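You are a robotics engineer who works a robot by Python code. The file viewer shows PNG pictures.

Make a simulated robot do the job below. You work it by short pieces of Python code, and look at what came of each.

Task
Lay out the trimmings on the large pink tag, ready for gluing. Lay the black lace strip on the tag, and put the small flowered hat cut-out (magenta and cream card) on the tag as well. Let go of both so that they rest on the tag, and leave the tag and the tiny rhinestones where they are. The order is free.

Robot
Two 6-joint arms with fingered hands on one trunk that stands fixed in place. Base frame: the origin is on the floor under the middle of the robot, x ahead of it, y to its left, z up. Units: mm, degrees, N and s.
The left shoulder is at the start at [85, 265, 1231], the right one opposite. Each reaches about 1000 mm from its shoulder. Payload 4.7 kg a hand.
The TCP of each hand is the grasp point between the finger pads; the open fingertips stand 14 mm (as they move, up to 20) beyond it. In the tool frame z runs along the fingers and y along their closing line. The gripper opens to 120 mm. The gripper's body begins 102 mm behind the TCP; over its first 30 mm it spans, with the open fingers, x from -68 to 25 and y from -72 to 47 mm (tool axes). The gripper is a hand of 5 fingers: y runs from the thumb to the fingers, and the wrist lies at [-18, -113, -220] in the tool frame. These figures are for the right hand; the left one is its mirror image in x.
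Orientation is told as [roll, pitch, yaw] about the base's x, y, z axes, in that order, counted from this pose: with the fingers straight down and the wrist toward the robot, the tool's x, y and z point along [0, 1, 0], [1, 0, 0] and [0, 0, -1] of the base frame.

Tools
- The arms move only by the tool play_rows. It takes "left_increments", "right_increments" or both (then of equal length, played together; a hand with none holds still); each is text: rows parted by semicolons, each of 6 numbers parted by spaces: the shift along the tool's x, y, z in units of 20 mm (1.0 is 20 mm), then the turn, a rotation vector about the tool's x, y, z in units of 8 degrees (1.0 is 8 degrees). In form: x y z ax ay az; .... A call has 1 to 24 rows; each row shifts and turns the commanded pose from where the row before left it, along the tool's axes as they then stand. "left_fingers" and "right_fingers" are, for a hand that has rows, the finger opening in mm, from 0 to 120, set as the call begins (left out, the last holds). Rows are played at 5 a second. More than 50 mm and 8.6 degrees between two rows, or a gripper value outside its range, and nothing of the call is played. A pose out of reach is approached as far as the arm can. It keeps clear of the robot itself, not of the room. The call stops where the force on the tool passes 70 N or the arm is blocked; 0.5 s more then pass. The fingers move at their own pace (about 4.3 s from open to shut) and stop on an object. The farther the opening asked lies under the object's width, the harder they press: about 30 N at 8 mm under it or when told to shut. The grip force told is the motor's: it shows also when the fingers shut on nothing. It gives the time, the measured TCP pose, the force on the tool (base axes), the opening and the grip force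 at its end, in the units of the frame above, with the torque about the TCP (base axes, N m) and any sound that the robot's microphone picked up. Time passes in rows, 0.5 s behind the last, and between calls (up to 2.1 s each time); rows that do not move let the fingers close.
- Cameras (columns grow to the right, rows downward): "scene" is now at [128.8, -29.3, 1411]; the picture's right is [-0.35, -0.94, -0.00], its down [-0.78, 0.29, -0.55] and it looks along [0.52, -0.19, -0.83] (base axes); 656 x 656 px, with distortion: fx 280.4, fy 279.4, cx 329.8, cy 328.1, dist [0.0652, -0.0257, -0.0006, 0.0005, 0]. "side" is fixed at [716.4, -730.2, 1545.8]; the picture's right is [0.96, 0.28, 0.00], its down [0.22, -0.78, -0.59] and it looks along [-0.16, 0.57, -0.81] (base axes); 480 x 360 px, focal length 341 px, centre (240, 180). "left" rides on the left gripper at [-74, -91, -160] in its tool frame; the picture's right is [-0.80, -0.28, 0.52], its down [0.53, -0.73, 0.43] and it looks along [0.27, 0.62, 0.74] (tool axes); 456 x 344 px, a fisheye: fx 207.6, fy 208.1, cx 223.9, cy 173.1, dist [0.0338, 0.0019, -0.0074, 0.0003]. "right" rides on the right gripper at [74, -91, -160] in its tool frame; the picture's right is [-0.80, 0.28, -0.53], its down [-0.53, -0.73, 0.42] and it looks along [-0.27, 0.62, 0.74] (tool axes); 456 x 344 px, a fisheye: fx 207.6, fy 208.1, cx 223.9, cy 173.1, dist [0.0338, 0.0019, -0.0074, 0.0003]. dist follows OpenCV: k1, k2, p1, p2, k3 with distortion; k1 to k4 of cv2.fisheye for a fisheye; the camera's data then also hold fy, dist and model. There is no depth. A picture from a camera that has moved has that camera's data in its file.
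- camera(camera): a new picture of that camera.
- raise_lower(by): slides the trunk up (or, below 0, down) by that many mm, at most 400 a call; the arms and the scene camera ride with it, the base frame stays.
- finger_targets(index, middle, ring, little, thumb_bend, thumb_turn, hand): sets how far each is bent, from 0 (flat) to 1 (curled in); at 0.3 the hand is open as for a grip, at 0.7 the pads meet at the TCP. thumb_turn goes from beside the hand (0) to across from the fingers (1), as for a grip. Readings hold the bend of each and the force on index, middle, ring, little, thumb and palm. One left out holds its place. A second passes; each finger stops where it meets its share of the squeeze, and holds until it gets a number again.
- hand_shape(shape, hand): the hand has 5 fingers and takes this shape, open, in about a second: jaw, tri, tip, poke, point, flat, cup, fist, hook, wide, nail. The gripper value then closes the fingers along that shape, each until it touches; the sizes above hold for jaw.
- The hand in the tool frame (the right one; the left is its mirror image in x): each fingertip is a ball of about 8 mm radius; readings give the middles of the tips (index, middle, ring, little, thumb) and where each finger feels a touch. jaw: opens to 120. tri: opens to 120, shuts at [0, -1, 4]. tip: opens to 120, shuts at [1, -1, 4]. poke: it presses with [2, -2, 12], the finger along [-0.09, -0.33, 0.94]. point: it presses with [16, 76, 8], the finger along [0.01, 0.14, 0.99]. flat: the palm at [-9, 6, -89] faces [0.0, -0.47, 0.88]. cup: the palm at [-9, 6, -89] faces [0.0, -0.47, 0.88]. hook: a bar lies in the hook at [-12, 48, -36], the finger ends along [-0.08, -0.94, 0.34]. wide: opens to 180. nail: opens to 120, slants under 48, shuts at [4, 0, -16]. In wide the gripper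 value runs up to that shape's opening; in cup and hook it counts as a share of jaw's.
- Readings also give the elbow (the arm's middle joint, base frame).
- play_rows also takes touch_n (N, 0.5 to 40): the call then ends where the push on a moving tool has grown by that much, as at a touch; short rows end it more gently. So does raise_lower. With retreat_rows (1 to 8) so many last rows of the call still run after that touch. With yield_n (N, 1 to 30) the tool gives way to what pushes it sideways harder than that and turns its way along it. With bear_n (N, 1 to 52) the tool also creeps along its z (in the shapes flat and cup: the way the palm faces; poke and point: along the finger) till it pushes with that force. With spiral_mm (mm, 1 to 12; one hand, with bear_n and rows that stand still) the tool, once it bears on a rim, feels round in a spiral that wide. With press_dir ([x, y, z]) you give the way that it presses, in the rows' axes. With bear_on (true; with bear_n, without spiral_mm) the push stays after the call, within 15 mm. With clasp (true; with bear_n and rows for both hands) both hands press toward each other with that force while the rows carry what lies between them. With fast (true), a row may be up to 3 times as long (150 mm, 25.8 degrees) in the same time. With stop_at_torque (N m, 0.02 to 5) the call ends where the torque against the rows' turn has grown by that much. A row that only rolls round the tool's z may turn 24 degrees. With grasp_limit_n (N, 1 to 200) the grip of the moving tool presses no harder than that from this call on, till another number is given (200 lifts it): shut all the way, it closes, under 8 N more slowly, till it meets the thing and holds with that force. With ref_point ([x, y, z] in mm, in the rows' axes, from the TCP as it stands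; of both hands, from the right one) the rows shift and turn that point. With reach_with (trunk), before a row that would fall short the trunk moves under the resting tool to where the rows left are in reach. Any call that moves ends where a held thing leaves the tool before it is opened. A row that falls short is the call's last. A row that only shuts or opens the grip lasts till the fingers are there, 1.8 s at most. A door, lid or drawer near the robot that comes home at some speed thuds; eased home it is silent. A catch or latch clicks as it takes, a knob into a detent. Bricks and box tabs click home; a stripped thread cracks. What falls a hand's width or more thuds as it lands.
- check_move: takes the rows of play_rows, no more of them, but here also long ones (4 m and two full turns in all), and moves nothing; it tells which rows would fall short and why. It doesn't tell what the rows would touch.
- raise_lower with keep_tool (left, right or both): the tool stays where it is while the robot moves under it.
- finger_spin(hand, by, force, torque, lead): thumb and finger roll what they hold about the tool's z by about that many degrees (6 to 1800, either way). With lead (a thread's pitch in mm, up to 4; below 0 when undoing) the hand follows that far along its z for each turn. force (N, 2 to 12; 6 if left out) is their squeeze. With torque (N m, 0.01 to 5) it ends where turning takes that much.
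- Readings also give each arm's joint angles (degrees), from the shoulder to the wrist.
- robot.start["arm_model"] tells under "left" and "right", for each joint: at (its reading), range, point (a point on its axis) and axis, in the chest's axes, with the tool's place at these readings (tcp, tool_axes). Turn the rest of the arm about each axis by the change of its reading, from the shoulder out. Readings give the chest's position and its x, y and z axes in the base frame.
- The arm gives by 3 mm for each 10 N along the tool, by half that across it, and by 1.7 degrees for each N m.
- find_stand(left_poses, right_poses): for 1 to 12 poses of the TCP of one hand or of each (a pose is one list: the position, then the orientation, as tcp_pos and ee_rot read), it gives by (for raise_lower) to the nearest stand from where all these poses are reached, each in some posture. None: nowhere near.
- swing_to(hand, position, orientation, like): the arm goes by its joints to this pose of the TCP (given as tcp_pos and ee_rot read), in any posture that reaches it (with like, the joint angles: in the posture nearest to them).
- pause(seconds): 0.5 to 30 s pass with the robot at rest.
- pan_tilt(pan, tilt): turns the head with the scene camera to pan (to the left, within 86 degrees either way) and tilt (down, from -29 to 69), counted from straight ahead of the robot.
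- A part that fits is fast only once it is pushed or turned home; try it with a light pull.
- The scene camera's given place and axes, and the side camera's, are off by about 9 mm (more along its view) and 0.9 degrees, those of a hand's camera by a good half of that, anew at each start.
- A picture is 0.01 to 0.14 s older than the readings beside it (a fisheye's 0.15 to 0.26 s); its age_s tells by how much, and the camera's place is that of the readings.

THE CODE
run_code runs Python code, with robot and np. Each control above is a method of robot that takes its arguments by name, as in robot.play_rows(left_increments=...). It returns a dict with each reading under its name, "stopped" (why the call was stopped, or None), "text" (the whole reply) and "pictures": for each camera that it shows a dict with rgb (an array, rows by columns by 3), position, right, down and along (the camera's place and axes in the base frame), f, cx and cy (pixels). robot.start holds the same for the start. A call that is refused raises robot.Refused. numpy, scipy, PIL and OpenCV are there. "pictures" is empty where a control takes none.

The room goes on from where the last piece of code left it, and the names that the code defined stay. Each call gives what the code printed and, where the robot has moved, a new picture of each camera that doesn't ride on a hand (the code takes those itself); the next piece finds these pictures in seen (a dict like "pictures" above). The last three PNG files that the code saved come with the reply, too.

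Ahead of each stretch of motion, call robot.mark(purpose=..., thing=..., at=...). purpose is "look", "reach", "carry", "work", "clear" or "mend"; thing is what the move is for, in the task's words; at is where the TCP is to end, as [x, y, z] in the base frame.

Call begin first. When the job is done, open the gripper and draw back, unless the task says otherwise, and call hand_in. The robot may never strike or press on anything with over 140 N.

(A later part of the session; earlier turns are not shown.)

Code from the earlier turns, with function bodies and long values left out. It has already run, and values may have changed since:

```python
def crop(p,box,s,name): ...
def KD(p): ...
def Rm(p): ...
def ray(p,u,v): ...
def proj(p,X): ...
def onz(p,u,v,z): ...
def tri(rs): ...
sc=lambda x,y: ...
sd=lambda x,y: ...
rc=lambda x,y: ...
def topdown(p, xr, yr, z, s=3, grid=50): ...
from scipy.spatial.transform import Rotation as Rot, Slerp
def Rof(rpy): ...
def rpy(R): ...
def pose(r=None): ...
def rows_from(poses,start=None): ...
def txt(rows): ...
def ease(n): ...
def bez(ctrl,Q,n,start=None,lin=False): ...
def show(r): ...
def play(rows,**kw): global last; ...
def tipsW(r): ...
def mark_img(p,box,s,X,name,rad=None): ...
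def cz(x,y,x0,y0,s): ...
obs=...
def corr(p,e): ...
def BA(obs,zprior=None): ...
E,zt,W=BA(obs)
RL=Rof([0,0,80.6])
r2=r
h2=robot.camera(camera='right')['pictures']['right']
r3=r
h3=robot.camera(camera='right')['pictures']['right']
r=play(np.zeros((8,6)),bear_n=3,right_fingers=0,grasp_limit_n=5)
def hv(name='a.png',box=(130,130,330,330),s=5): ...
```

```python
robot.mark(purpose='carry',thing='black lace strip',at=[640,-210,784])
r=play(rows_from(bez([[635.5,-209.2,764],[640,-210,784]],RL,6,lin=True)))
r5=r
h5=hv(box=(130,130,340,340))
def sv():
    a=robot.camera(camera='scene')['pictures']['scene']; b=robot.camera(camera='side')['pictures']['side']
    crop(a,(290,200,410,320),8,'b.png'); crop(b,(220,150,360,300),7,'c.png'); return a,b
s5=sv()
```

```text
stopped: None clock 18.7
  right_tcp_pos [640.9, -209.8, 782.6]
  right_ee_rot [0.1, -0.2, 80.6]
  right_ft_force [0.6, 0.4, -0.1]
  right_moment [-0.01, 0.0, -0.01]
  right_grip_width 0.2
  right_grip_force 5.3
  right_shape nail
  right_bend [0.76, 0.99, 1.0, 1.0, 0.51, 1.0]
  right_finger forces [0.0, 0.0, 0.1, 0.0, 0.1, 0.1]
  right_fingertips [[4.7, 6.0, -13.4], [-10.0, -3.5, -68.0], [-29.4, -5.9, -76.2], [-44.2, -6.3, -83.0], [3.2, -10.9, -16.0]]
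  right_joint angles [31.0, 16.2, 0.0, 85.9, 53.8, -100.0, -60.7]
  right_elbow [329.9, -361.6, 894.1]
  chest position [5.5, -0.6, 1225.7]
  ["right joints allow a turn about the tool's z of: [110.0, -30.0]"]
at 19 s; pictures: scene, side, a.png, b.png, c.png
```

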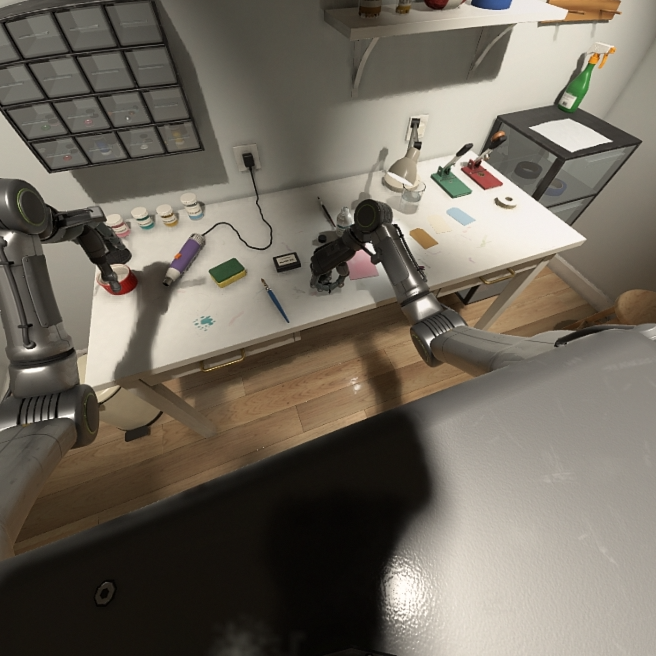

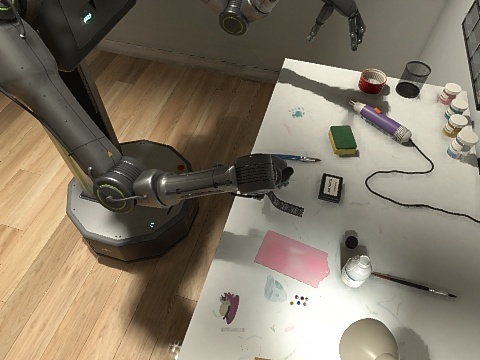

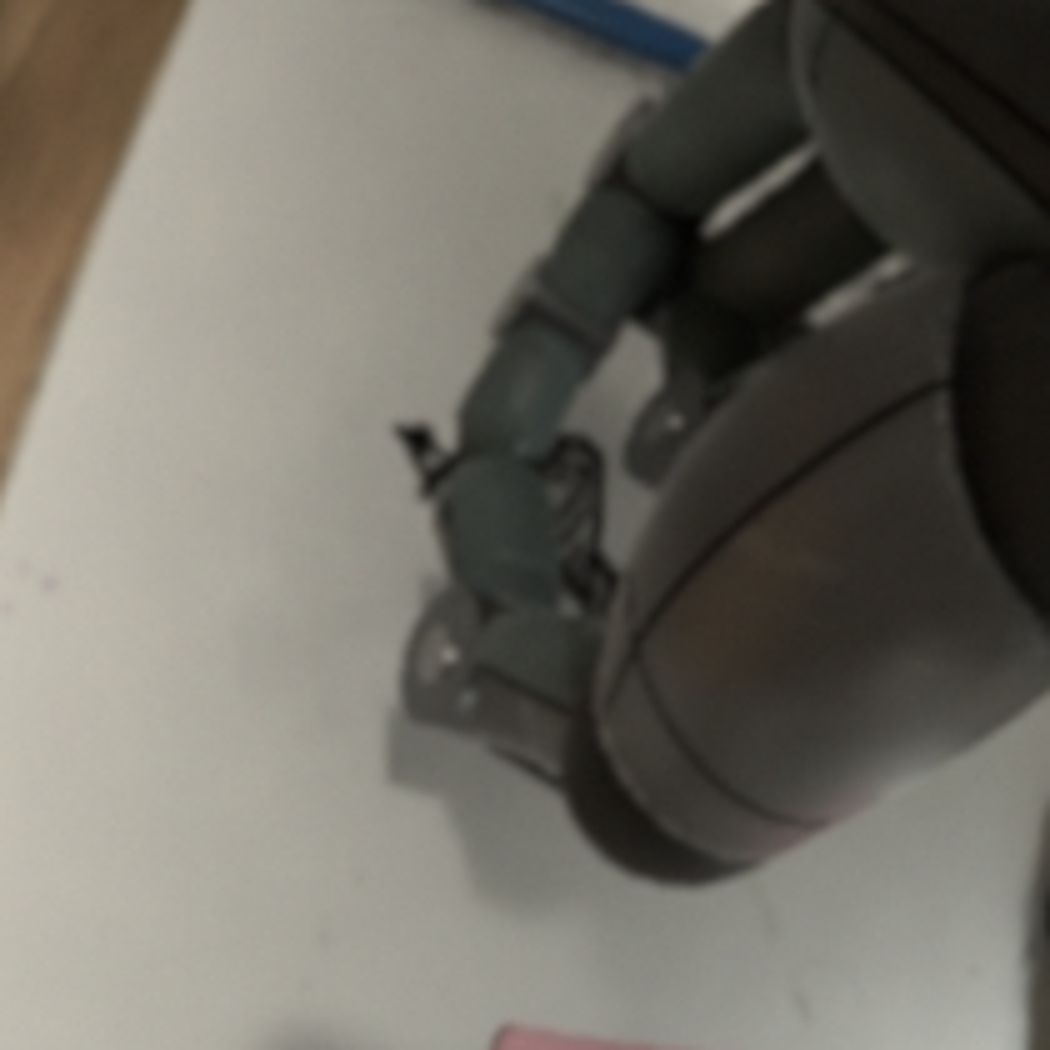

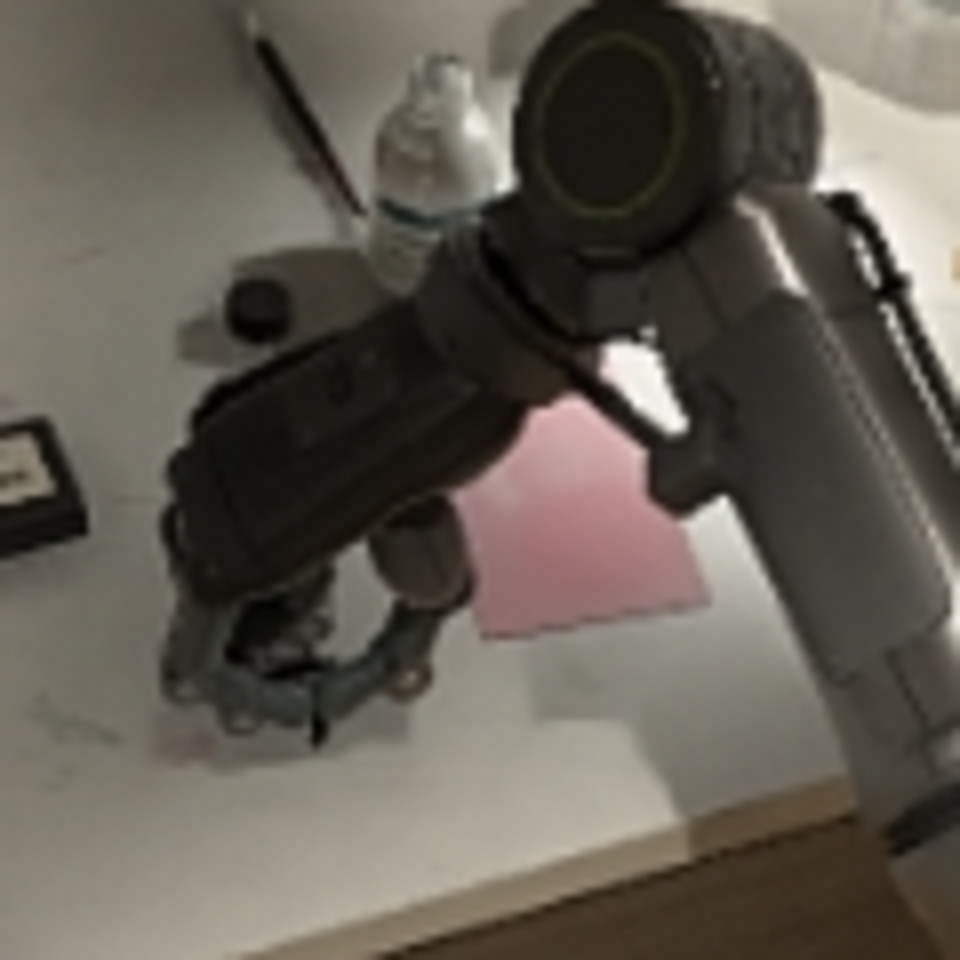

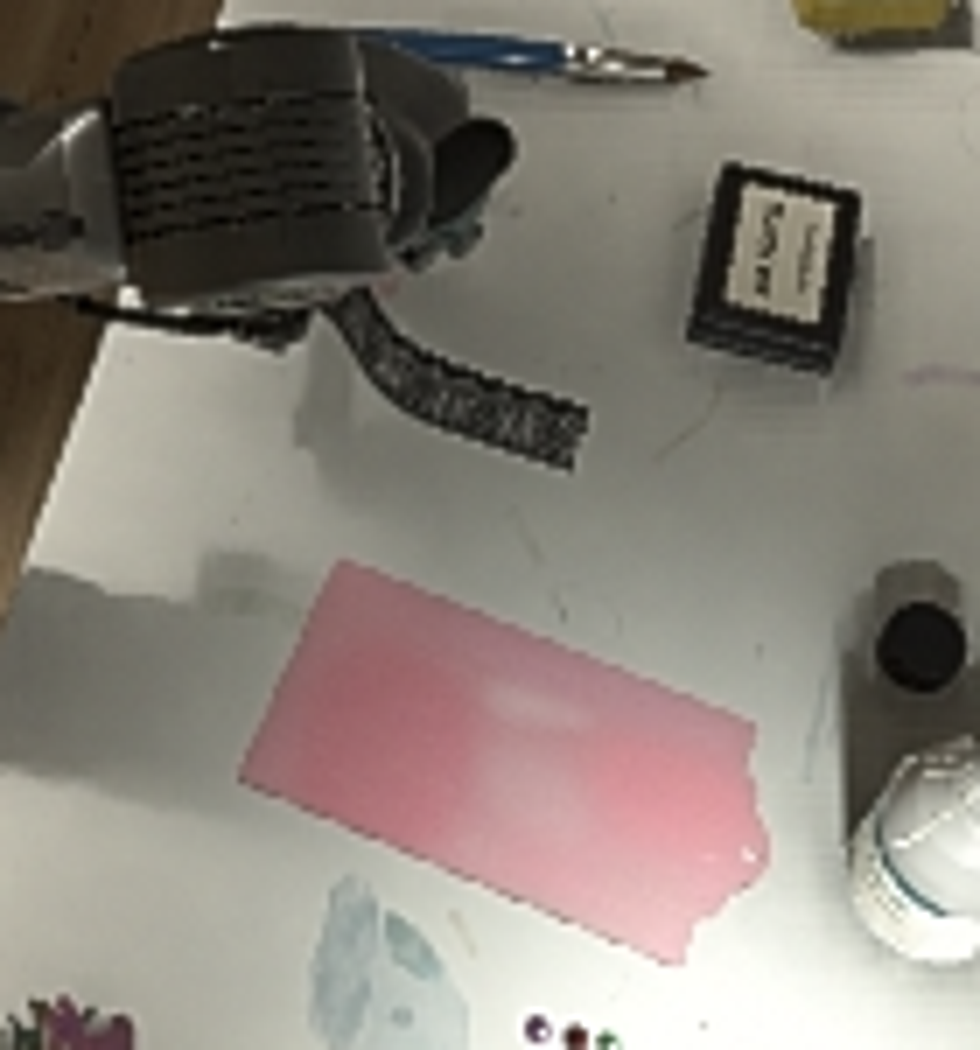

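```python
obs+=[('right',h2,'lace nl',cz(302,366,150,150,6),.7),('right',h2,'lace nr',cz(240,528,150,150,6),.7),
('right',h3,'lace nl',cz(398,300,150,150,6),.7),('right',h3,'lace nr',cz(335,488,150,150,6),.7),
('right',h2,tipsW(r2)[0],cz(547,260,150,150,6),1.),('right',h2,tipsW(r2)[4],cz(441,634,150,150,6),1.)]
E,zt,W=BA(obs,(750.8,.4))
O=W['tag nl']; ua=(W['tag fl']-W['tag nl'])+(W['tag fr']-W['tag nr']); ua/=np.linalg.norm(ua); va=np.array([ua[1],-ua[0]])
tagyaw=np.degrees(np.arctan2(ua[1],ua[0])); print(tagyaw)
def TG(u,v,z): return np.r_[O+u*ua+v*va,z]
def toTG(X): d=np.array(X)[:2]-O; return np.array([d@ua,d@va])
print({k:toTG(v) for k,v in W.items()})
def lean(a,yaw): return Rot.from_rotvec(np.r_[va,0]*a,degrees=True).as_matrix()@Rof([0,0,yaw])
for a in (8,12,16):
    ps=bez([[680,-215,865],[735,-225,935],TG(135,23,908)],lean(a,90+tagyaw),20)
    print(a,TG(135,23,908),robot.check_move(right_increments=txt(rows_from(ps)))['text'])
```

```text
{'scene': array([ -0.6,   5. , -12.8,   0.3,  -0.1,  -0.1]), 'side': array([ 6.4, -1. ,  6.6,  0.2, -0.2,  0.6]), 'right': array([ 3.5, -3.1, 22.5, -0.3,  0.7, -0.3])} z 750.8231890575247 +- 0.3906224198126015
{'gold': array([ 775.7, -468.7]), 'lace fl': array([ 782.7, -219.1]), 'lace fr': array([ 778.3, -248.5]), 'lace nl': array([ 620. , -192.3]), 'lace nr': array([ 616.3, -220.8]), 'tag fl': array([ 838.1, -324.3]), 'tag fr': array([ 826. , -418.3]), 'tag nl': array([ 681.4, -302.6]), 'tag nr': array([ 667.6, -396.7])}
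sig [2.2 2.  1.7 1.7]
res [ 0.4 -0.3 -0.1  0.2 -0.8 -1.   0.  -0.1  0.5  0.2 -0.5  0.8  0.1 -0.3
 -0.  -0.2  0.   0.2 -0.1  0.5 -0.   0.1  0.4 -0.5 -0.  -0.1  0.2  0.3
 -0.9 -0.9  0.5  0.3 -0.3  0.   1.7 -0.1 -0.1 -0.3 -0.1  0.3 -0.6 -0.
 -0.6 -0.  -0.4 -0.1  1.9  0.2  0.4 -0.3  0.2 -0.1 -0.6  0.3 -0.1  0.
 -0.1 -0.1 -0.  -0.   0.2  0.9 -0.4  1.  -0.2 -0.1  0.4 -0.5  0.5  0.
  0.1 -1.1 -0.6 -0.4  0.2  0.3 -0.1 -0.1 -0.2  0.6 -0.   0.5  0.  -0.
  0.3  0.4 -0.1  0.2  0.  -0.4  0.3 -0.1 -0.6 -0.4]
-7.836880781457419
{'gold': array([116.1, 151.7]), 'lace fl': array([ 89. , -96.5]), 'lace fr': array([ 88.7, -66.8]), 'lace nl': array([ -75.8, -100.9]), 'lace nr': array([-75.6, -72.1]), 'tag fl': array([158.2,   0.2]), 'tag fr': array([159. ,  94.9]), 'tag nl': array([0., 0.]), 'tag nr': array([-0.9, 95.1])}
8 [ 812.  -343.8  908. ] every row is in reach
right fingertips at the last pose, as now bent (base frame): [[805.0, -337.0, 923.0], [810.0, -346.0, 978.0], [829.0, -352.0, 989.0], [841.0, -355.0, 998.0], [804.0, -354.0, 925.0]]
12 [ 812.  -343.8  908. ] every row is in reach
right fingertips at the last pose, as now bent (base frame): [[804.0, -337.0, 922.0], [806.0, -346.0, 978.0], [823.0, -351.0, 990.0], [835.0, -354.0, 1000.0], [803.0, -354.0, 925.0]]
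16 [ 812.  -343.8  908. ] every row is in reach
right fingertips at the last pose, as now bent (base frame): [[803.0, -337.0, 922.0], [801.0, -345.0, 978.0], [818.0, -350.0, 991.0], [829.0, -353.0, 1002.0], [802.0, -354.0, 924.0]]
at 22 s; pictures: scene, side
```

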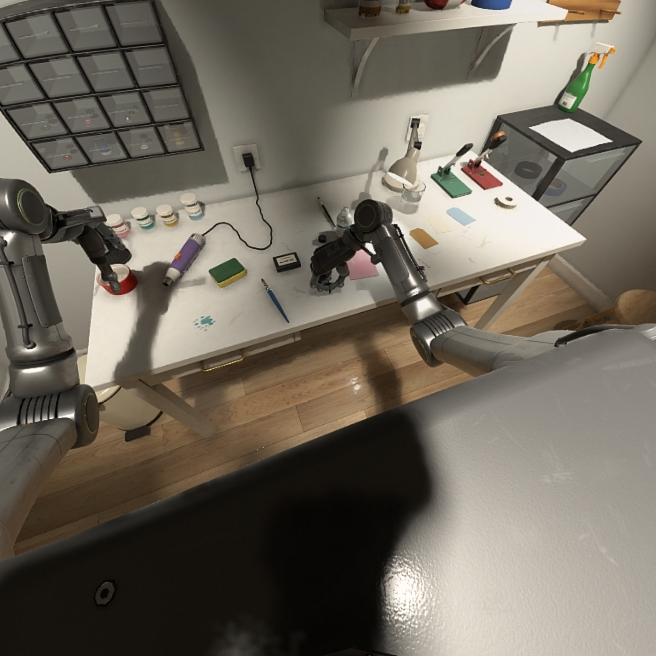

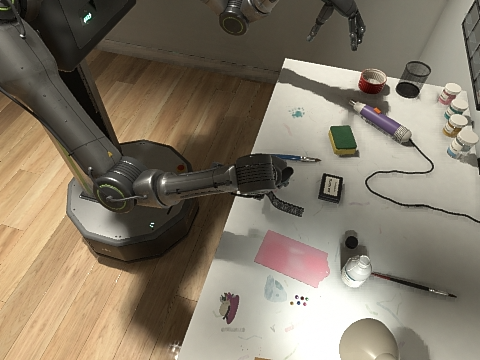

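```python
tgt=TG(142,22,902)
robot.mark(purpose='carry',thing='black lace strip',at=[float(v) for v in tgt])
ps=bez([[675,-214,865],[735,-222,930],tgt],lean(12,90+tagyaw),22)
r=play(rows_from(ps)); r6=r
h6=hv(box=(100,130,340,344),s=4)
def sv(b1=(290,170,410,290),b2=(240,170,380,320)):
    a=robot.camera(camera='scene')['pictures']['scene']; b=robot.camera(camera='side')['pictures']['side']
    crop(a,b1,8,'b.png'); crop(b,b2,7,'c.png'); return a,b
s6=sv()
```

```text
stopped: None clock 28.1
  right_tcp_pos [818.0, -343.6, 903.0]
  right_ee_rot [-12.2, 0.4, 82.1]
  right_ft_force [0.2, -0.8, 0.5]
  right_moment [-0.01, -0.01, 0.02]
  right_grip_width 0.2
  right_grip_force 5.1
  right_shape nail
  right_bend [0.76, 0.99, 1.0, 1.0, 0.51, 1.0]
  right_finger forces [0.0, 0.0, 0.0, 0.1, 0.0, 0.0]
  right_fingertips [[4.7, 6.0, -13.4], [-10.0, -3.5, -68.0], [-29.4, -5.9, -76.2], [-44.2, -6.3, -83.0], [3.2, -10.9, -16.0]]
  right_joint angles [55.2, 29.9, 0.0, 49.5, 60.8, -91.2, -84.0]
  right_elbow [447.7, -414.0, 1060.4]
  chest position [6.3, -1.0, 1225.1]
  ["right joints allow a turn about the tool's z of: [210.0, -20.0]"]
at 29 s; pictures: scene, side, a.png, b.png, c.png
```

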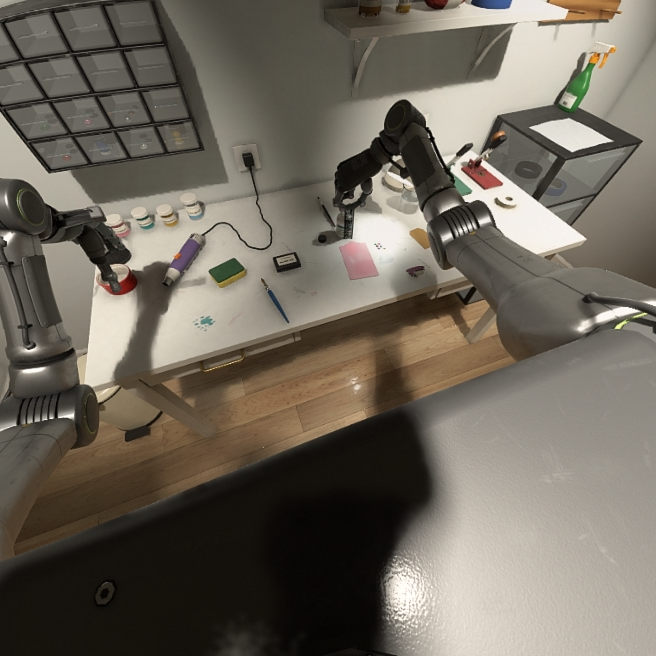

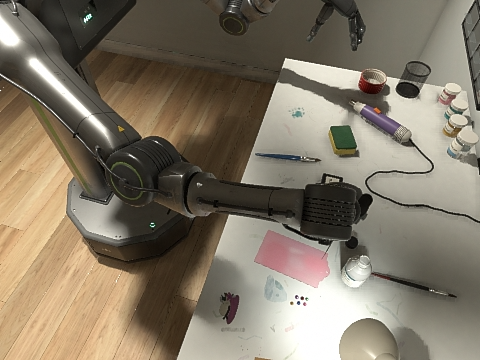

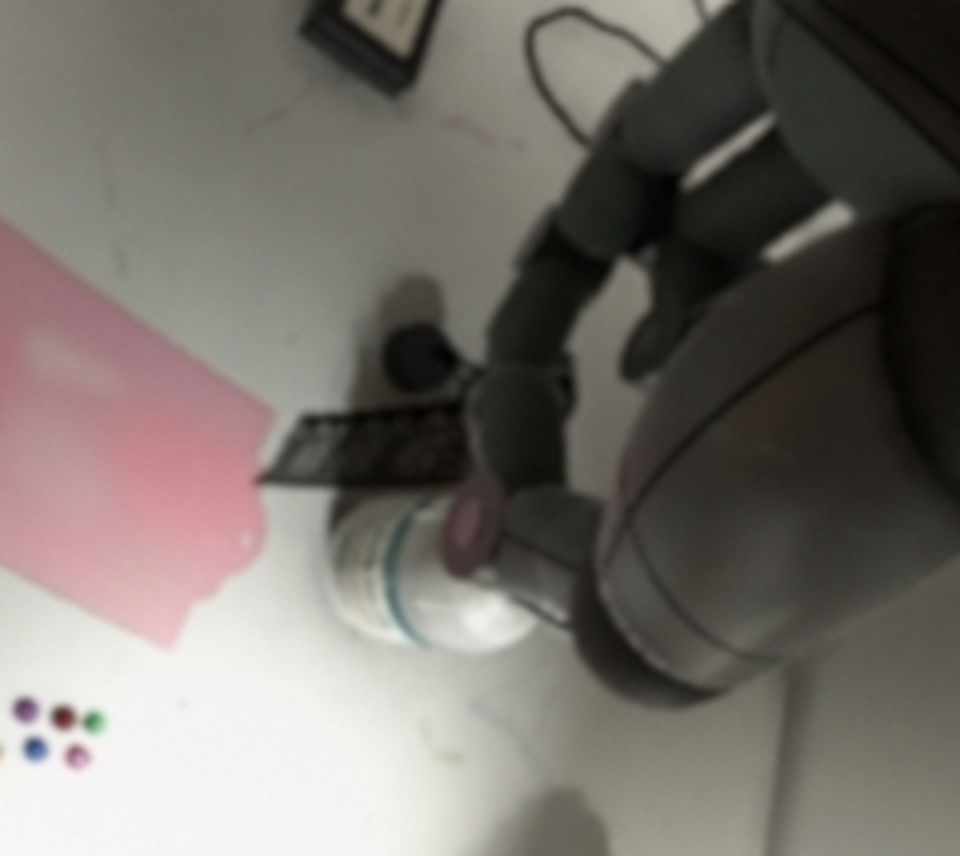

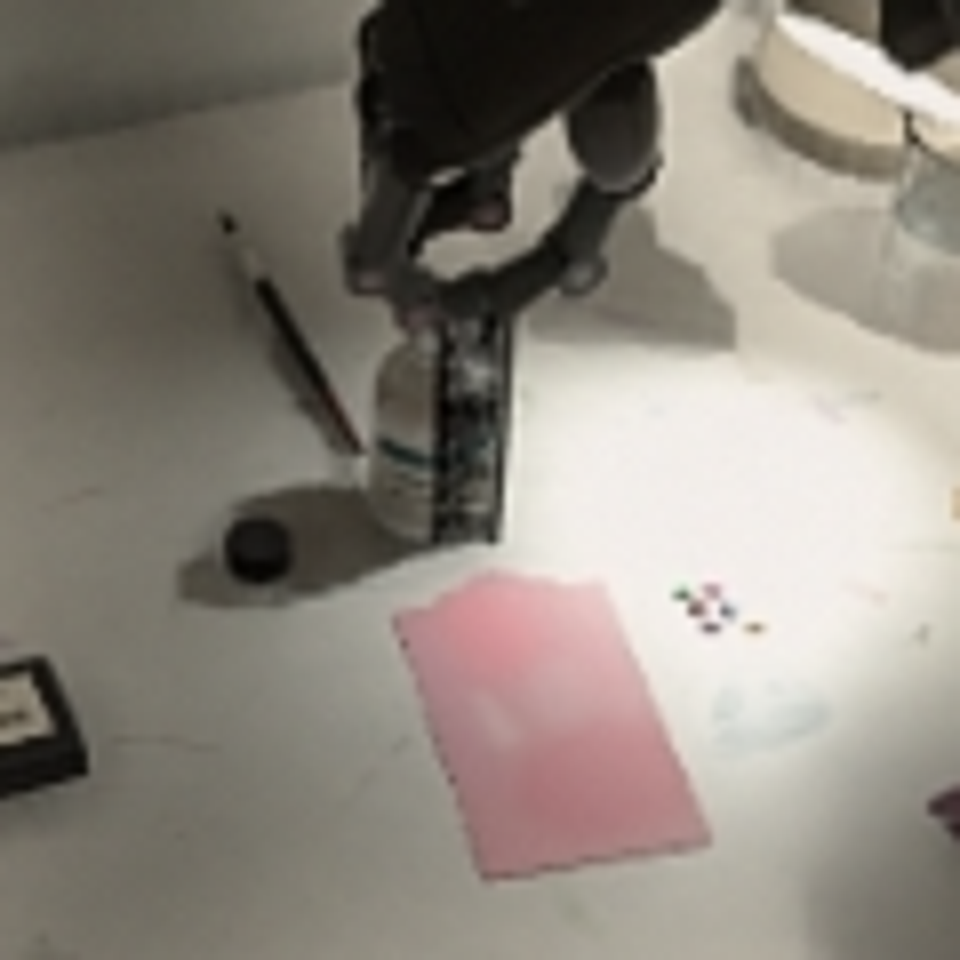

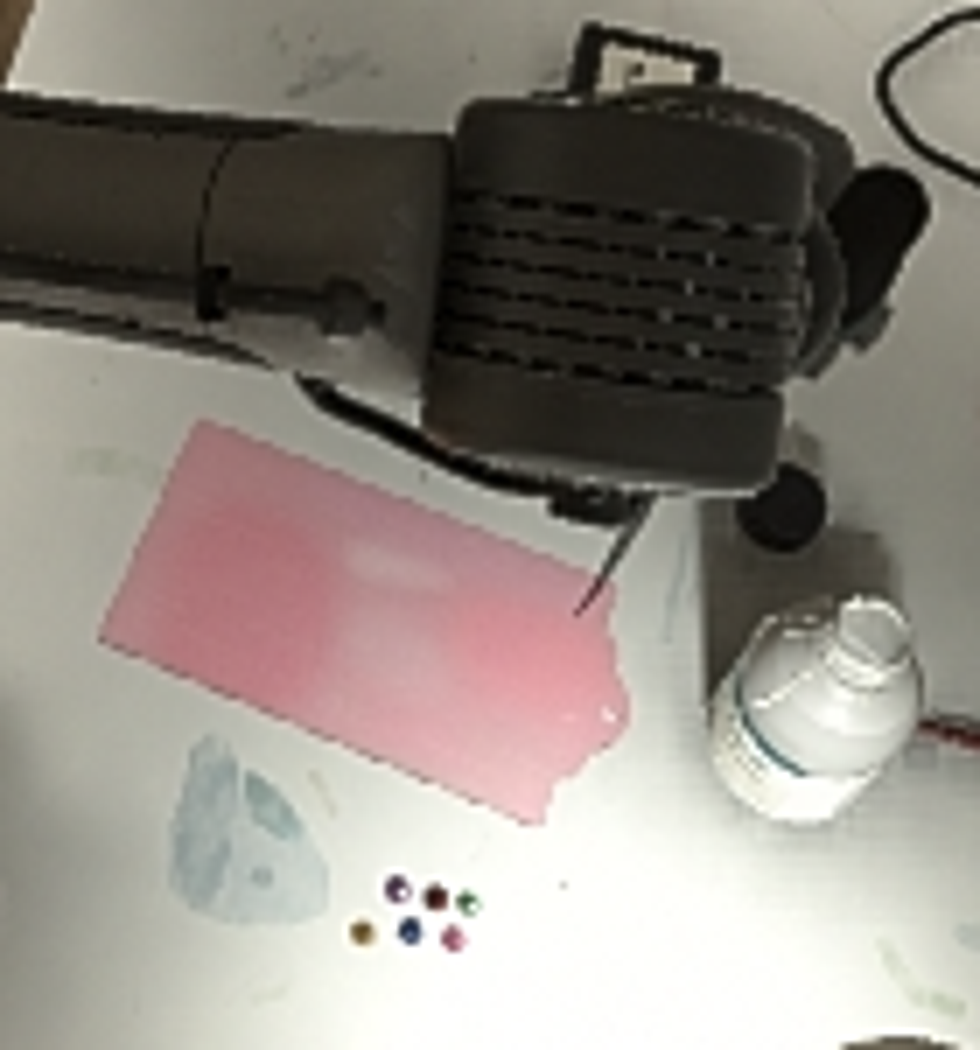

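```python
ch=corr(h6,E['right']); cs=corr(s6[0],E['scene']); cd=corr(s6[1],E['side'])
Xr=tri([ray(ch,*cz(252,485,100,130,4)),ray(cs,*cz(499,544,290,170,8)),ray(cd,*cz(577,616,240,170,7))])
Xl=tri([ray(ch,*cz(303,414,100,130,4)),ray(cs,*cz(431,546,290,170,8))])
print(Xr,toTG(Xr[0]),Xl,toTG(Xl[0]))
print('tag fl,fr by hand cam',toTG(onz(ch,*cz(276,412,100,130,4),zt)),toTG(onz(ch,*cz(171,650,100,130,4),zt)))
print('tag fl,fr by scene',toTG(onz(cs,*cz(391,613,290,170,8),zt)),toTG(onz(cs,*cz(604,577,290,170,8),zt)))
p,R=pose(); pin=p+R@[4,-2,-10]; print(pin,toTG(pin),toTG(p))
```

```text
(array([ 820.3, -361.8,  793.1]), [1.0, 2.0, 1.0]) [145.7  39.7] (array([ 829. , -334.7,  793.4]), [2.0, 2.0]) [150.6  11.7]
tag fl,fr by hand cam [161.    0.4] [162.1  95.9]
tag fl,fr by scene [160.   -0.5] [162.   96.6]
[ 811.8 -344.7  911.9] [134.9  23.9] [140.9  22. ]
at 29 s; pictures: none, as the robot has not moved
```

```python
from scipy.interpolate import CubicSpline
PIN=np.array([4,-2,-10.])
def spline(way,Q,n,off=np.zeros(3)):
    p,R=pose(); C=np.array([p+R@off]+list(way)); s=np.r_[0,np.cumsum(np.linalg.norm(np.diff(C,axis=0),axis=1))]; s/=s[-1]
    cs_=CubicSpline(s,C,bc_type='natural'); sl=Slerp([0,1],Rot.from_matrix([R,Q]))
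    return [(cs_(t)-sl(t).as_matrix()@off,sl(t).as_matrix()) for t in np.clip(ease(n),0,1)]
RT=Rof([0,0,90+tagyaw])
way=[TG(u,21,751+h) for u,h in [(153,147),(158,131),(143,114),(116,99),(89,80),(66,60),(45,38),(35,26)]]
ps=spline(way,RT,24,PIN)
print(ps[-1][0])
robot.mark(purpose='carry',thing='black lace strip',at=[float(v) for v in ps[-1][0]])
r=play(rows_from(ps)); r7=r
h7=hv(box=(100,130,380,344),s=4)
s7=sv((300,200,420,320))
topdown(corr(s7[1],E['side']),(640,880),(-480,-260),zt,4,20).save('c.png')
```

```text
[ 717.4 -326.7  767. ]
stopped: None clock 34.2
  right_tcp_pos [717.8, -326.4, 766.6]
  right_ee_rot [0.2, -0.3, 82.2]
  right_ft_force [-0.7, 0.5, 0.2]
  right_moment [0.0, 0.01, -0.02]
  right_grip_width 0.2
  right_grip_force 5.2
  right_shape nail
  right_bend [0.76, 1.0, 1.0, 1.0, 0.51, 1.0]
  right_finger forces [0.0, 0.0, 0.1, 0.0, 0.1, 0.0]
  right_fingertips [[4.7, 6.0, -13.4], [-10.0, -3.5, -68.0], [-29.4, -5.9, -76.2], [-44.2, -6.3, -83.0], [3.2, -10.9, -16.0]]
  right_joint angles [41.6, 26.0, 0.0, 55.9, 61.2, -93.8, -80.4]
  right_elbow [387.4, -414.0, 966.7]
  chest position [6.0, -1.0, 1225.0]
  ["right joints allow a turn about the tool's z of: [180.0, -30.0]"]
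at 35 s; pictures: scene, side, a.png, b.png, c.png
```

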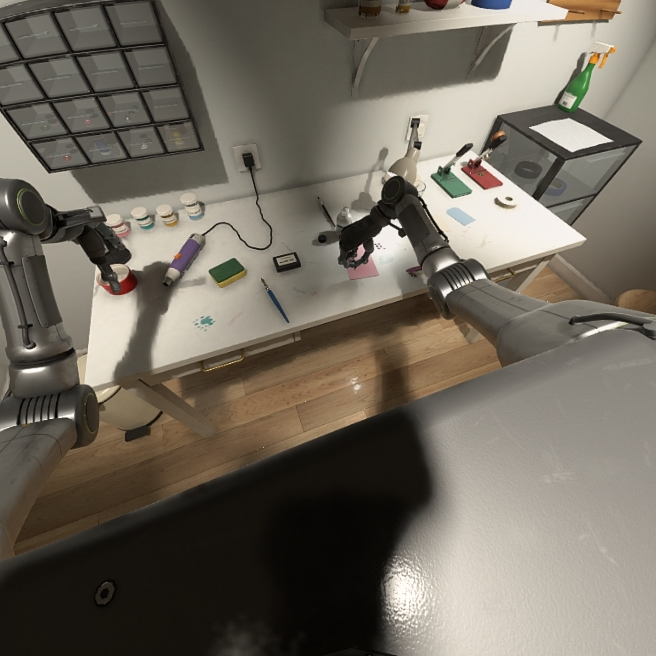

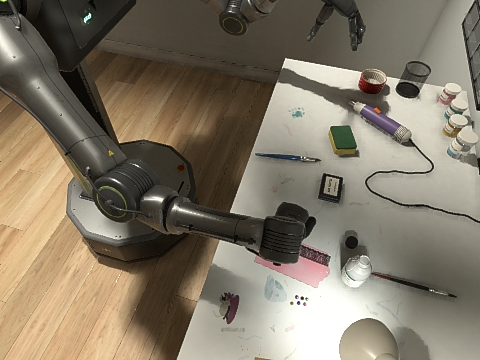

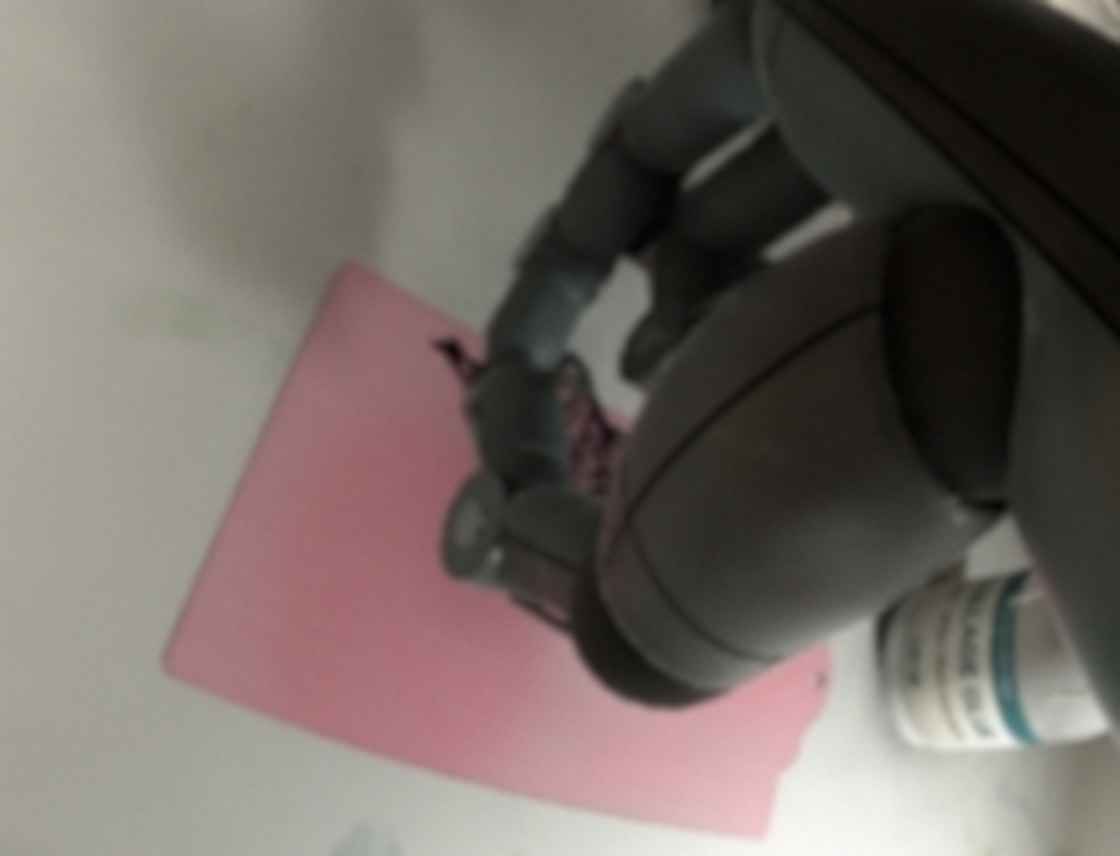

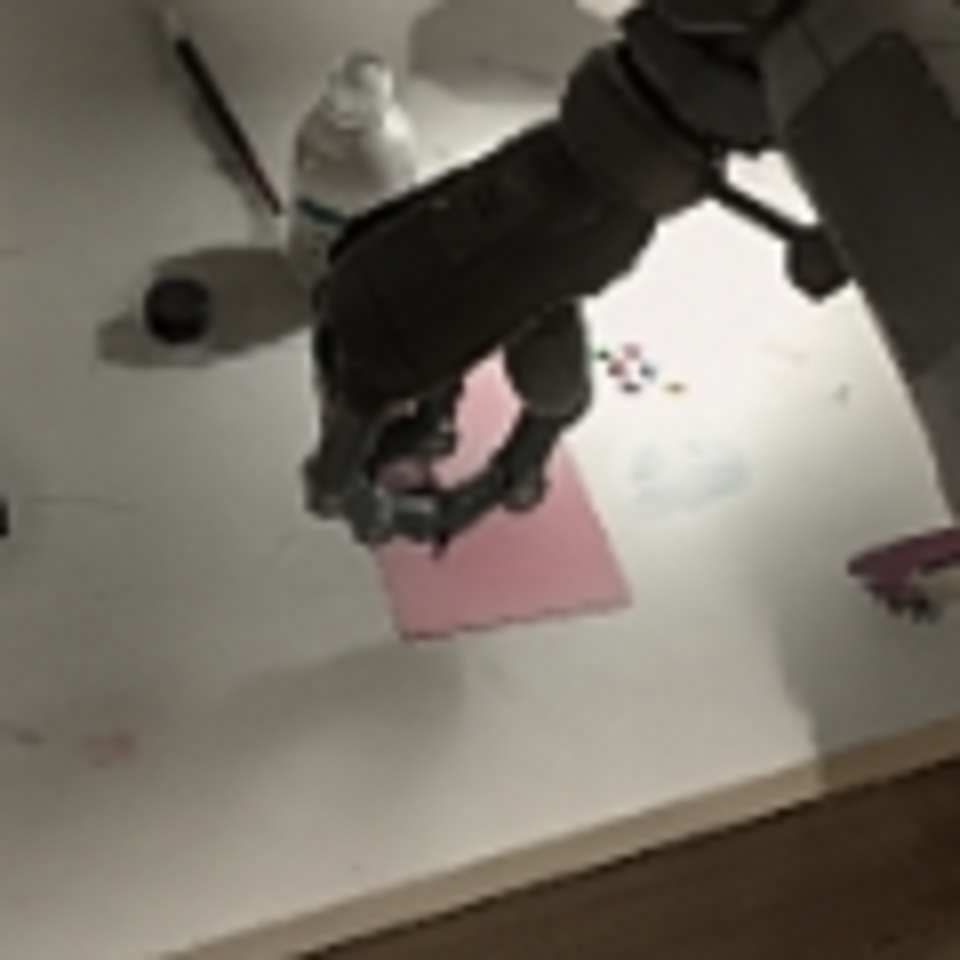

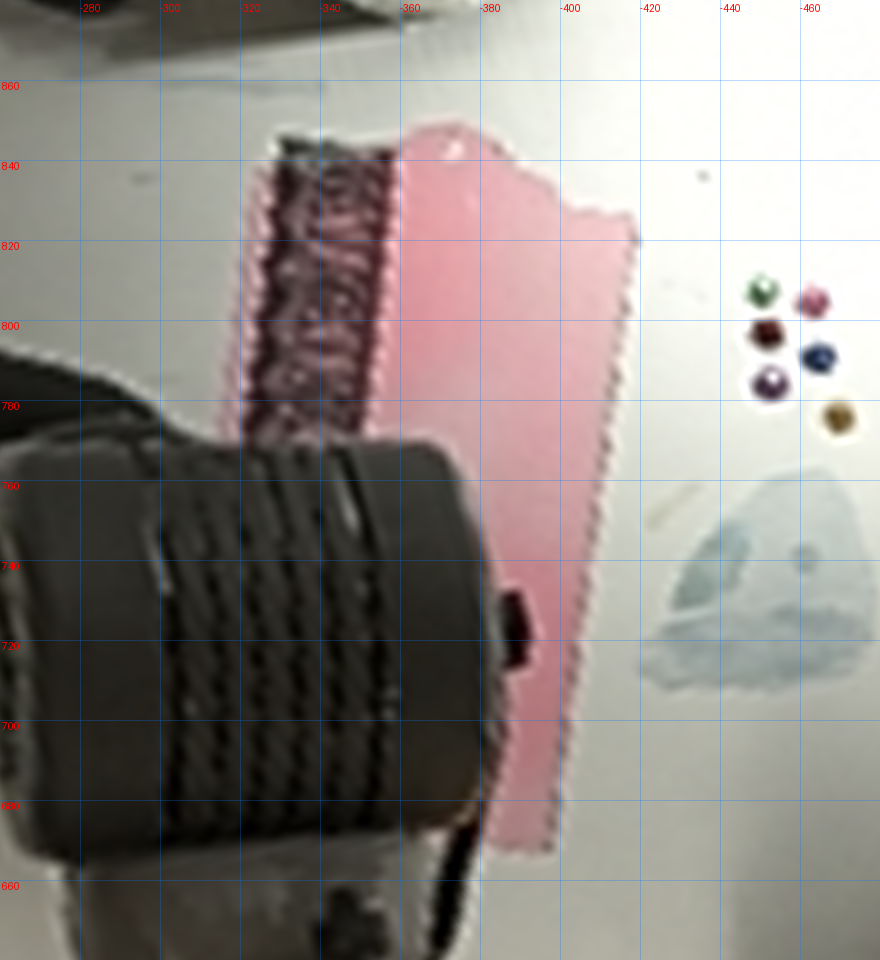

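```python
ps=spline([TG(25,20.7,751+15),TG(19.5,20.5,758)],RT,6,PIN)
robot.mark(purpose='carry',thing='black lace strip',at=[float(v) for v in ps[-1][0]])
r=play(rows_from(ps))
p,R=pose()
robot.mark(purpose='clear',thing='black lace strip',at=[float(p[0]),float(p[1]),780.])
rw=np.r_[np.zeros((7,6)),rows_from(bez([[p[0],p[1],780]],R,5))]
r=play(rw,right_fingers=47); r8=r
h8=hv(box=(100,130,380,344),s=4)
s8=sv((300,200,420,320))
topdown(corr(s8[1],E['side']),(640,880),(-480,-260),zt,4,20).save('c.png')
```

```text
stopped: None clock 36.8
  right_tcp_pos [701.0, -324.1, 749.2]
  right_ee_rot [-0.2, -0.1, 82.3]
  right_ft_force [0.4, -0.2, 0.3]
  right_moment [0.0, -0.02, 0.02]
  right_grip_width 0.2
  right_grip_force 5.0
  right_shape nail
  right_bend [0.76, 1.0, 1.0, 1.0, 0.51, 1.0]
  right_finger forces [0.1, 0.0, 0.0, 0.0, 0.1, 0.1]
  right_fingertips [[4.7, 6.0, -13.4], [-10.0, -3.5, -68.0], [-29.4, -5.9, -76.2], [-44.2, -6.3, -83.0], [3.2, -10.9, -16.0]]
  right_joint angles [38.5, 25.5, 0.0, 59.2, 60.8, -93.1, -80.1]
  right_elbow [371.6, -415.2, 950.9]
  chest position [5.8, -1.0, 1225.0]
  ["right joints allow a turn about the tool's z of: [180.0, -40.0]"]
stopped: None clock 40.4
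  right_tcp_pos [701.7, -323.7, 779.6]
  right_ee_rot [-0.1, 0.4, 82.1]
  right_ft_force [0.3, 0.1, -0.5]
  right_moment [0.02, -0.01, -0.01]
  right_grip_width 47.5
  right_grip_force 0.0
  right_shape nail
  right_bend [0.64, 0.93, 0.95, 0.96, 0.43, 1.0]
  right_finger forces [0.0, 0.0, 0.1, 0.1, 0.0, 0.1]
  right_fingertips [[0.9, 31.8, -14.9], [-9.9, -4.2, -56.9], [-29.8, -7.9, -66.2], [-42.5, -9.5, -72.2], [1.1, -32.4, -16.2]]
  right_joint angles [39.0, 26.5, 0.0, 63.5, 61.5, -96.0, -76.2]
  right_elbow [372.1, -422.9, 956.6]
  chest position [5.9, -0.9, 1225.0]
  ["right joints allow a turn about the tool's z of: [170.0, -60.0]"]
at 40 s; pictures: scene, side, a.png, b.png, c.png
```

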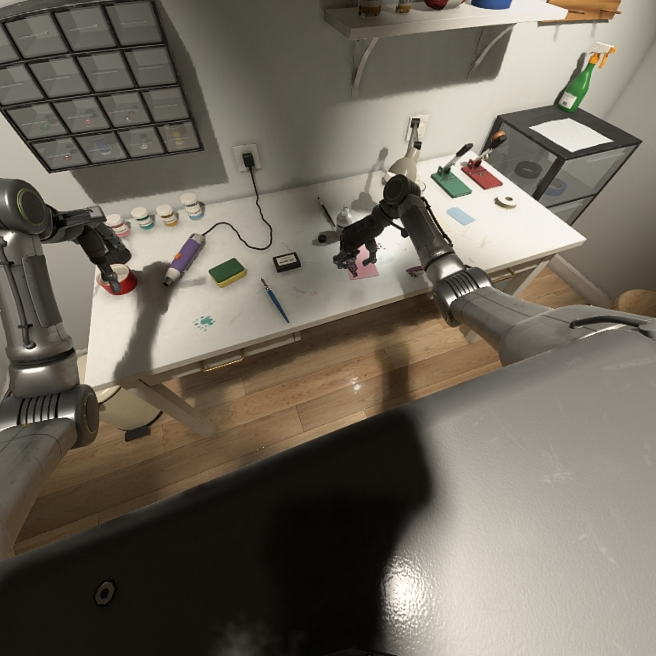

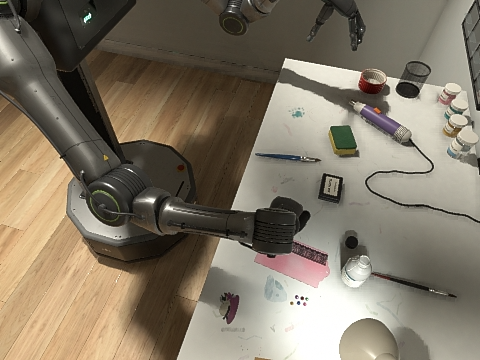

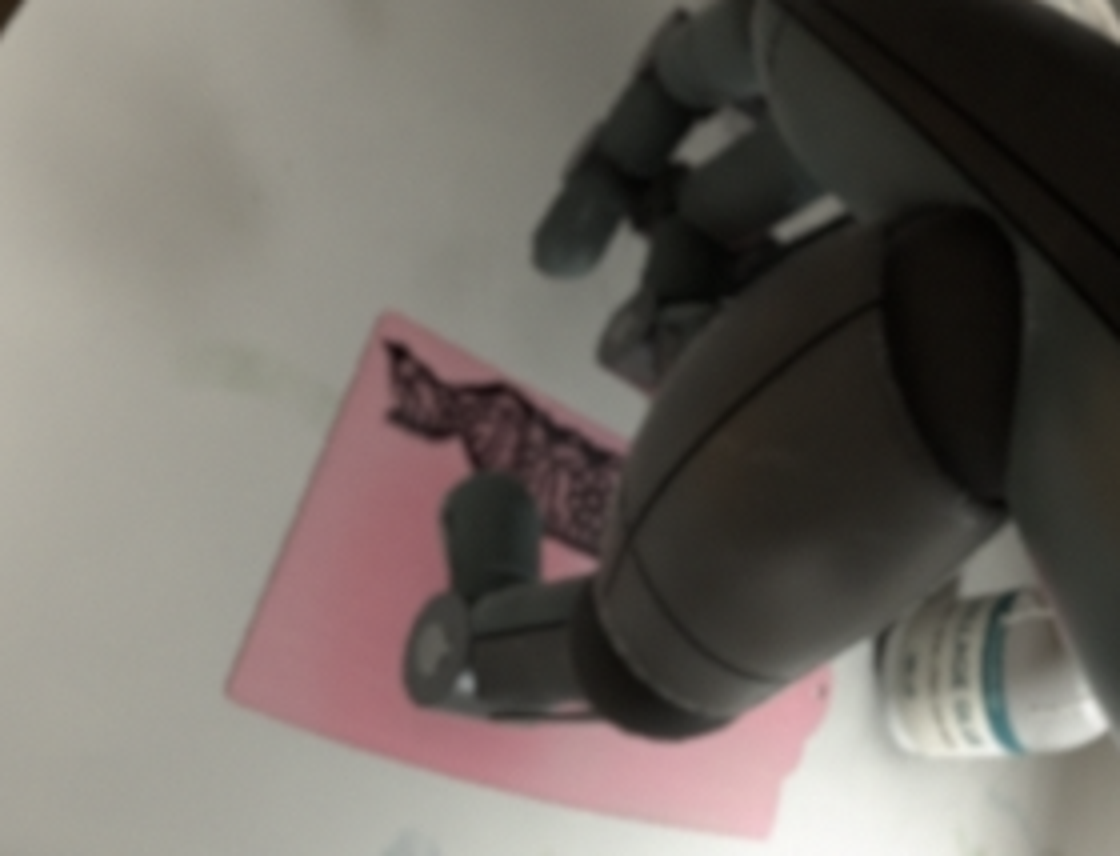

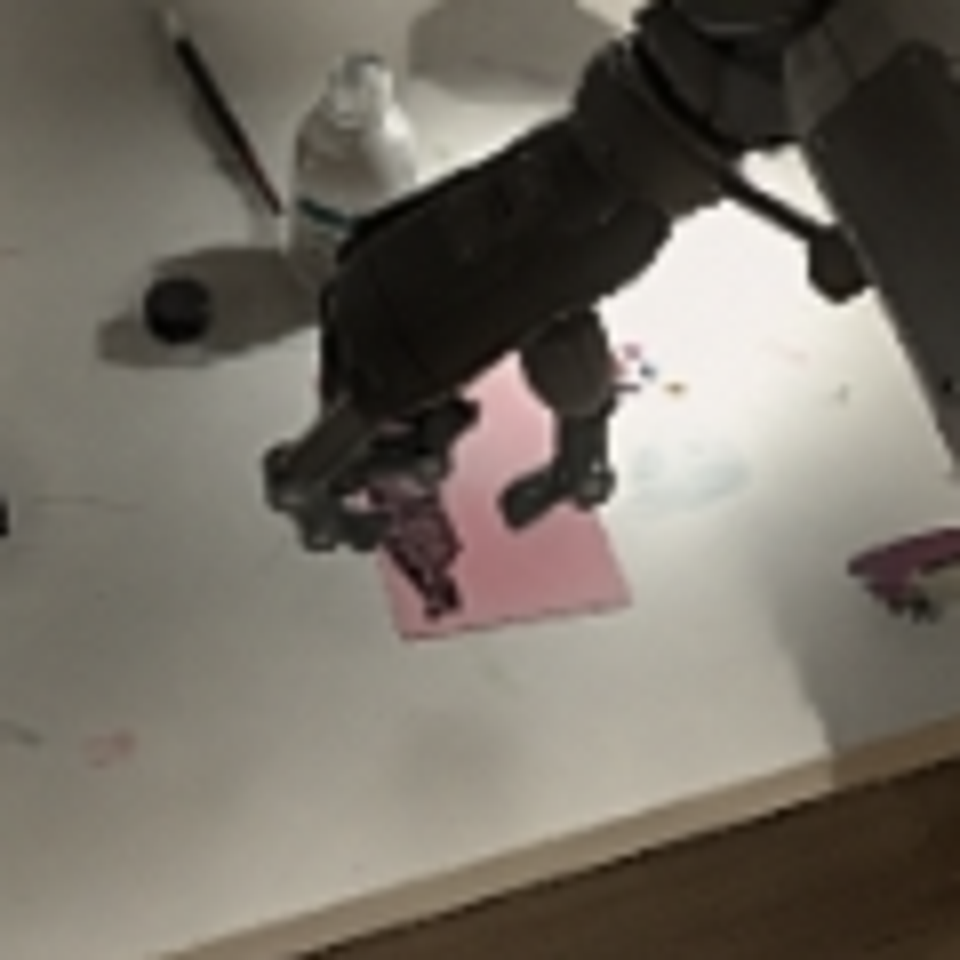

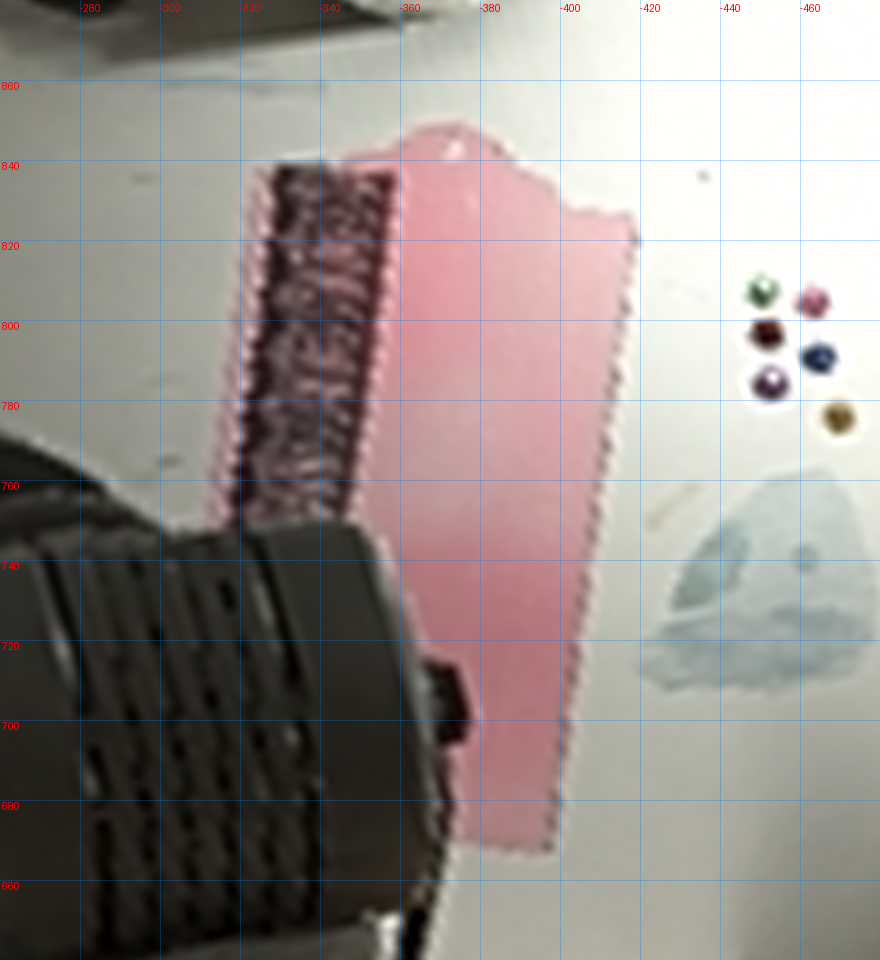

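```python
RH=Rof([0,-1.2,2])
ps=bez([[690,-370,825],[645,-515,825],[641,-525,770]],RH,15)
rw=rows_from(ps); print(np.abs(rw).max(0)); c=robot.check_move(right_increments=txt(rw))['text']; print(c)
assert 'every row is in reach' in c
robot.mark(purpose='reach',thing='flowered hat cut-out',at=[641,-525,770])
r=play(rw); r9=r
h9=hv(box=(130,150,310,330),s=5)
topdown(corr(h9,E['right']),(590,700),(-580,-470),zt,9,10).save('b.png')
sd9=robot.camera(camera='side')['pictures']['side']
topdown(corr(h9,E['right']),(640,880),(-480,-260),zt,4,20).save('c.png')
print(tipsW(r9))
```

```text
[0.6 1.1 0.4 0.  0.  0.9]
every row is in reach
right fingertips at the last pose, as now bent (base frame): [[673.0, -523.0, 785.0], [636.0, -536.0, 826.0], [633.0, -556.0, 835.0], [631.0, -569.0, 841.0], [608.0, -525.0, 784.0]]
stopped: None clock 43.8
  right_tcp_pos [639.7, -524.6, 768.6]
  right_ee_rot [0.6, -1.2, 1.8]
  right_ft_force [-0.4, -0.2, 0.3]
  right_moment [-0.01, 0.03, 0.05]
  right_grip_width 47.3
  right_grip_force 0.1
  right_shape nail
  right_bend [0.64, 0.93, 0.95, 0.96, 0.43, 1.0]
  right_finger forces [0.1, 0.0, 0.0, 0.0, 0.1, 0.0]
  right_fingertips [[0.9, 31.8, -14.9], [-9.9, -4.2, -56.9], [-29.8, -7.9, -66.2], [-42.5, -9.5, -72.2], [1.1, -32.4, -16.2]]
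  right_joint angles [13.6, 43.3, 0.0, 91.5, 42.2, -65.7, 3.7]
  right_elbow [195.6, -551.9, 931.2]
  chest position [4.6, -1.7, 1224.2]
  ["right joints allow a turn about the tool's z of: [100.0, -120.0]"]
[[ 671.1 -522.9  784.2]
 [ 634.6 -535.3  825.3]
 [ 631.4 -555.4  834.3]
 [ 630.1 -568.2  840.1]
 [ 607.  -524.7  784.1]]
at 44 s; pictures: scene, side, a.png, b.png, c.png
```

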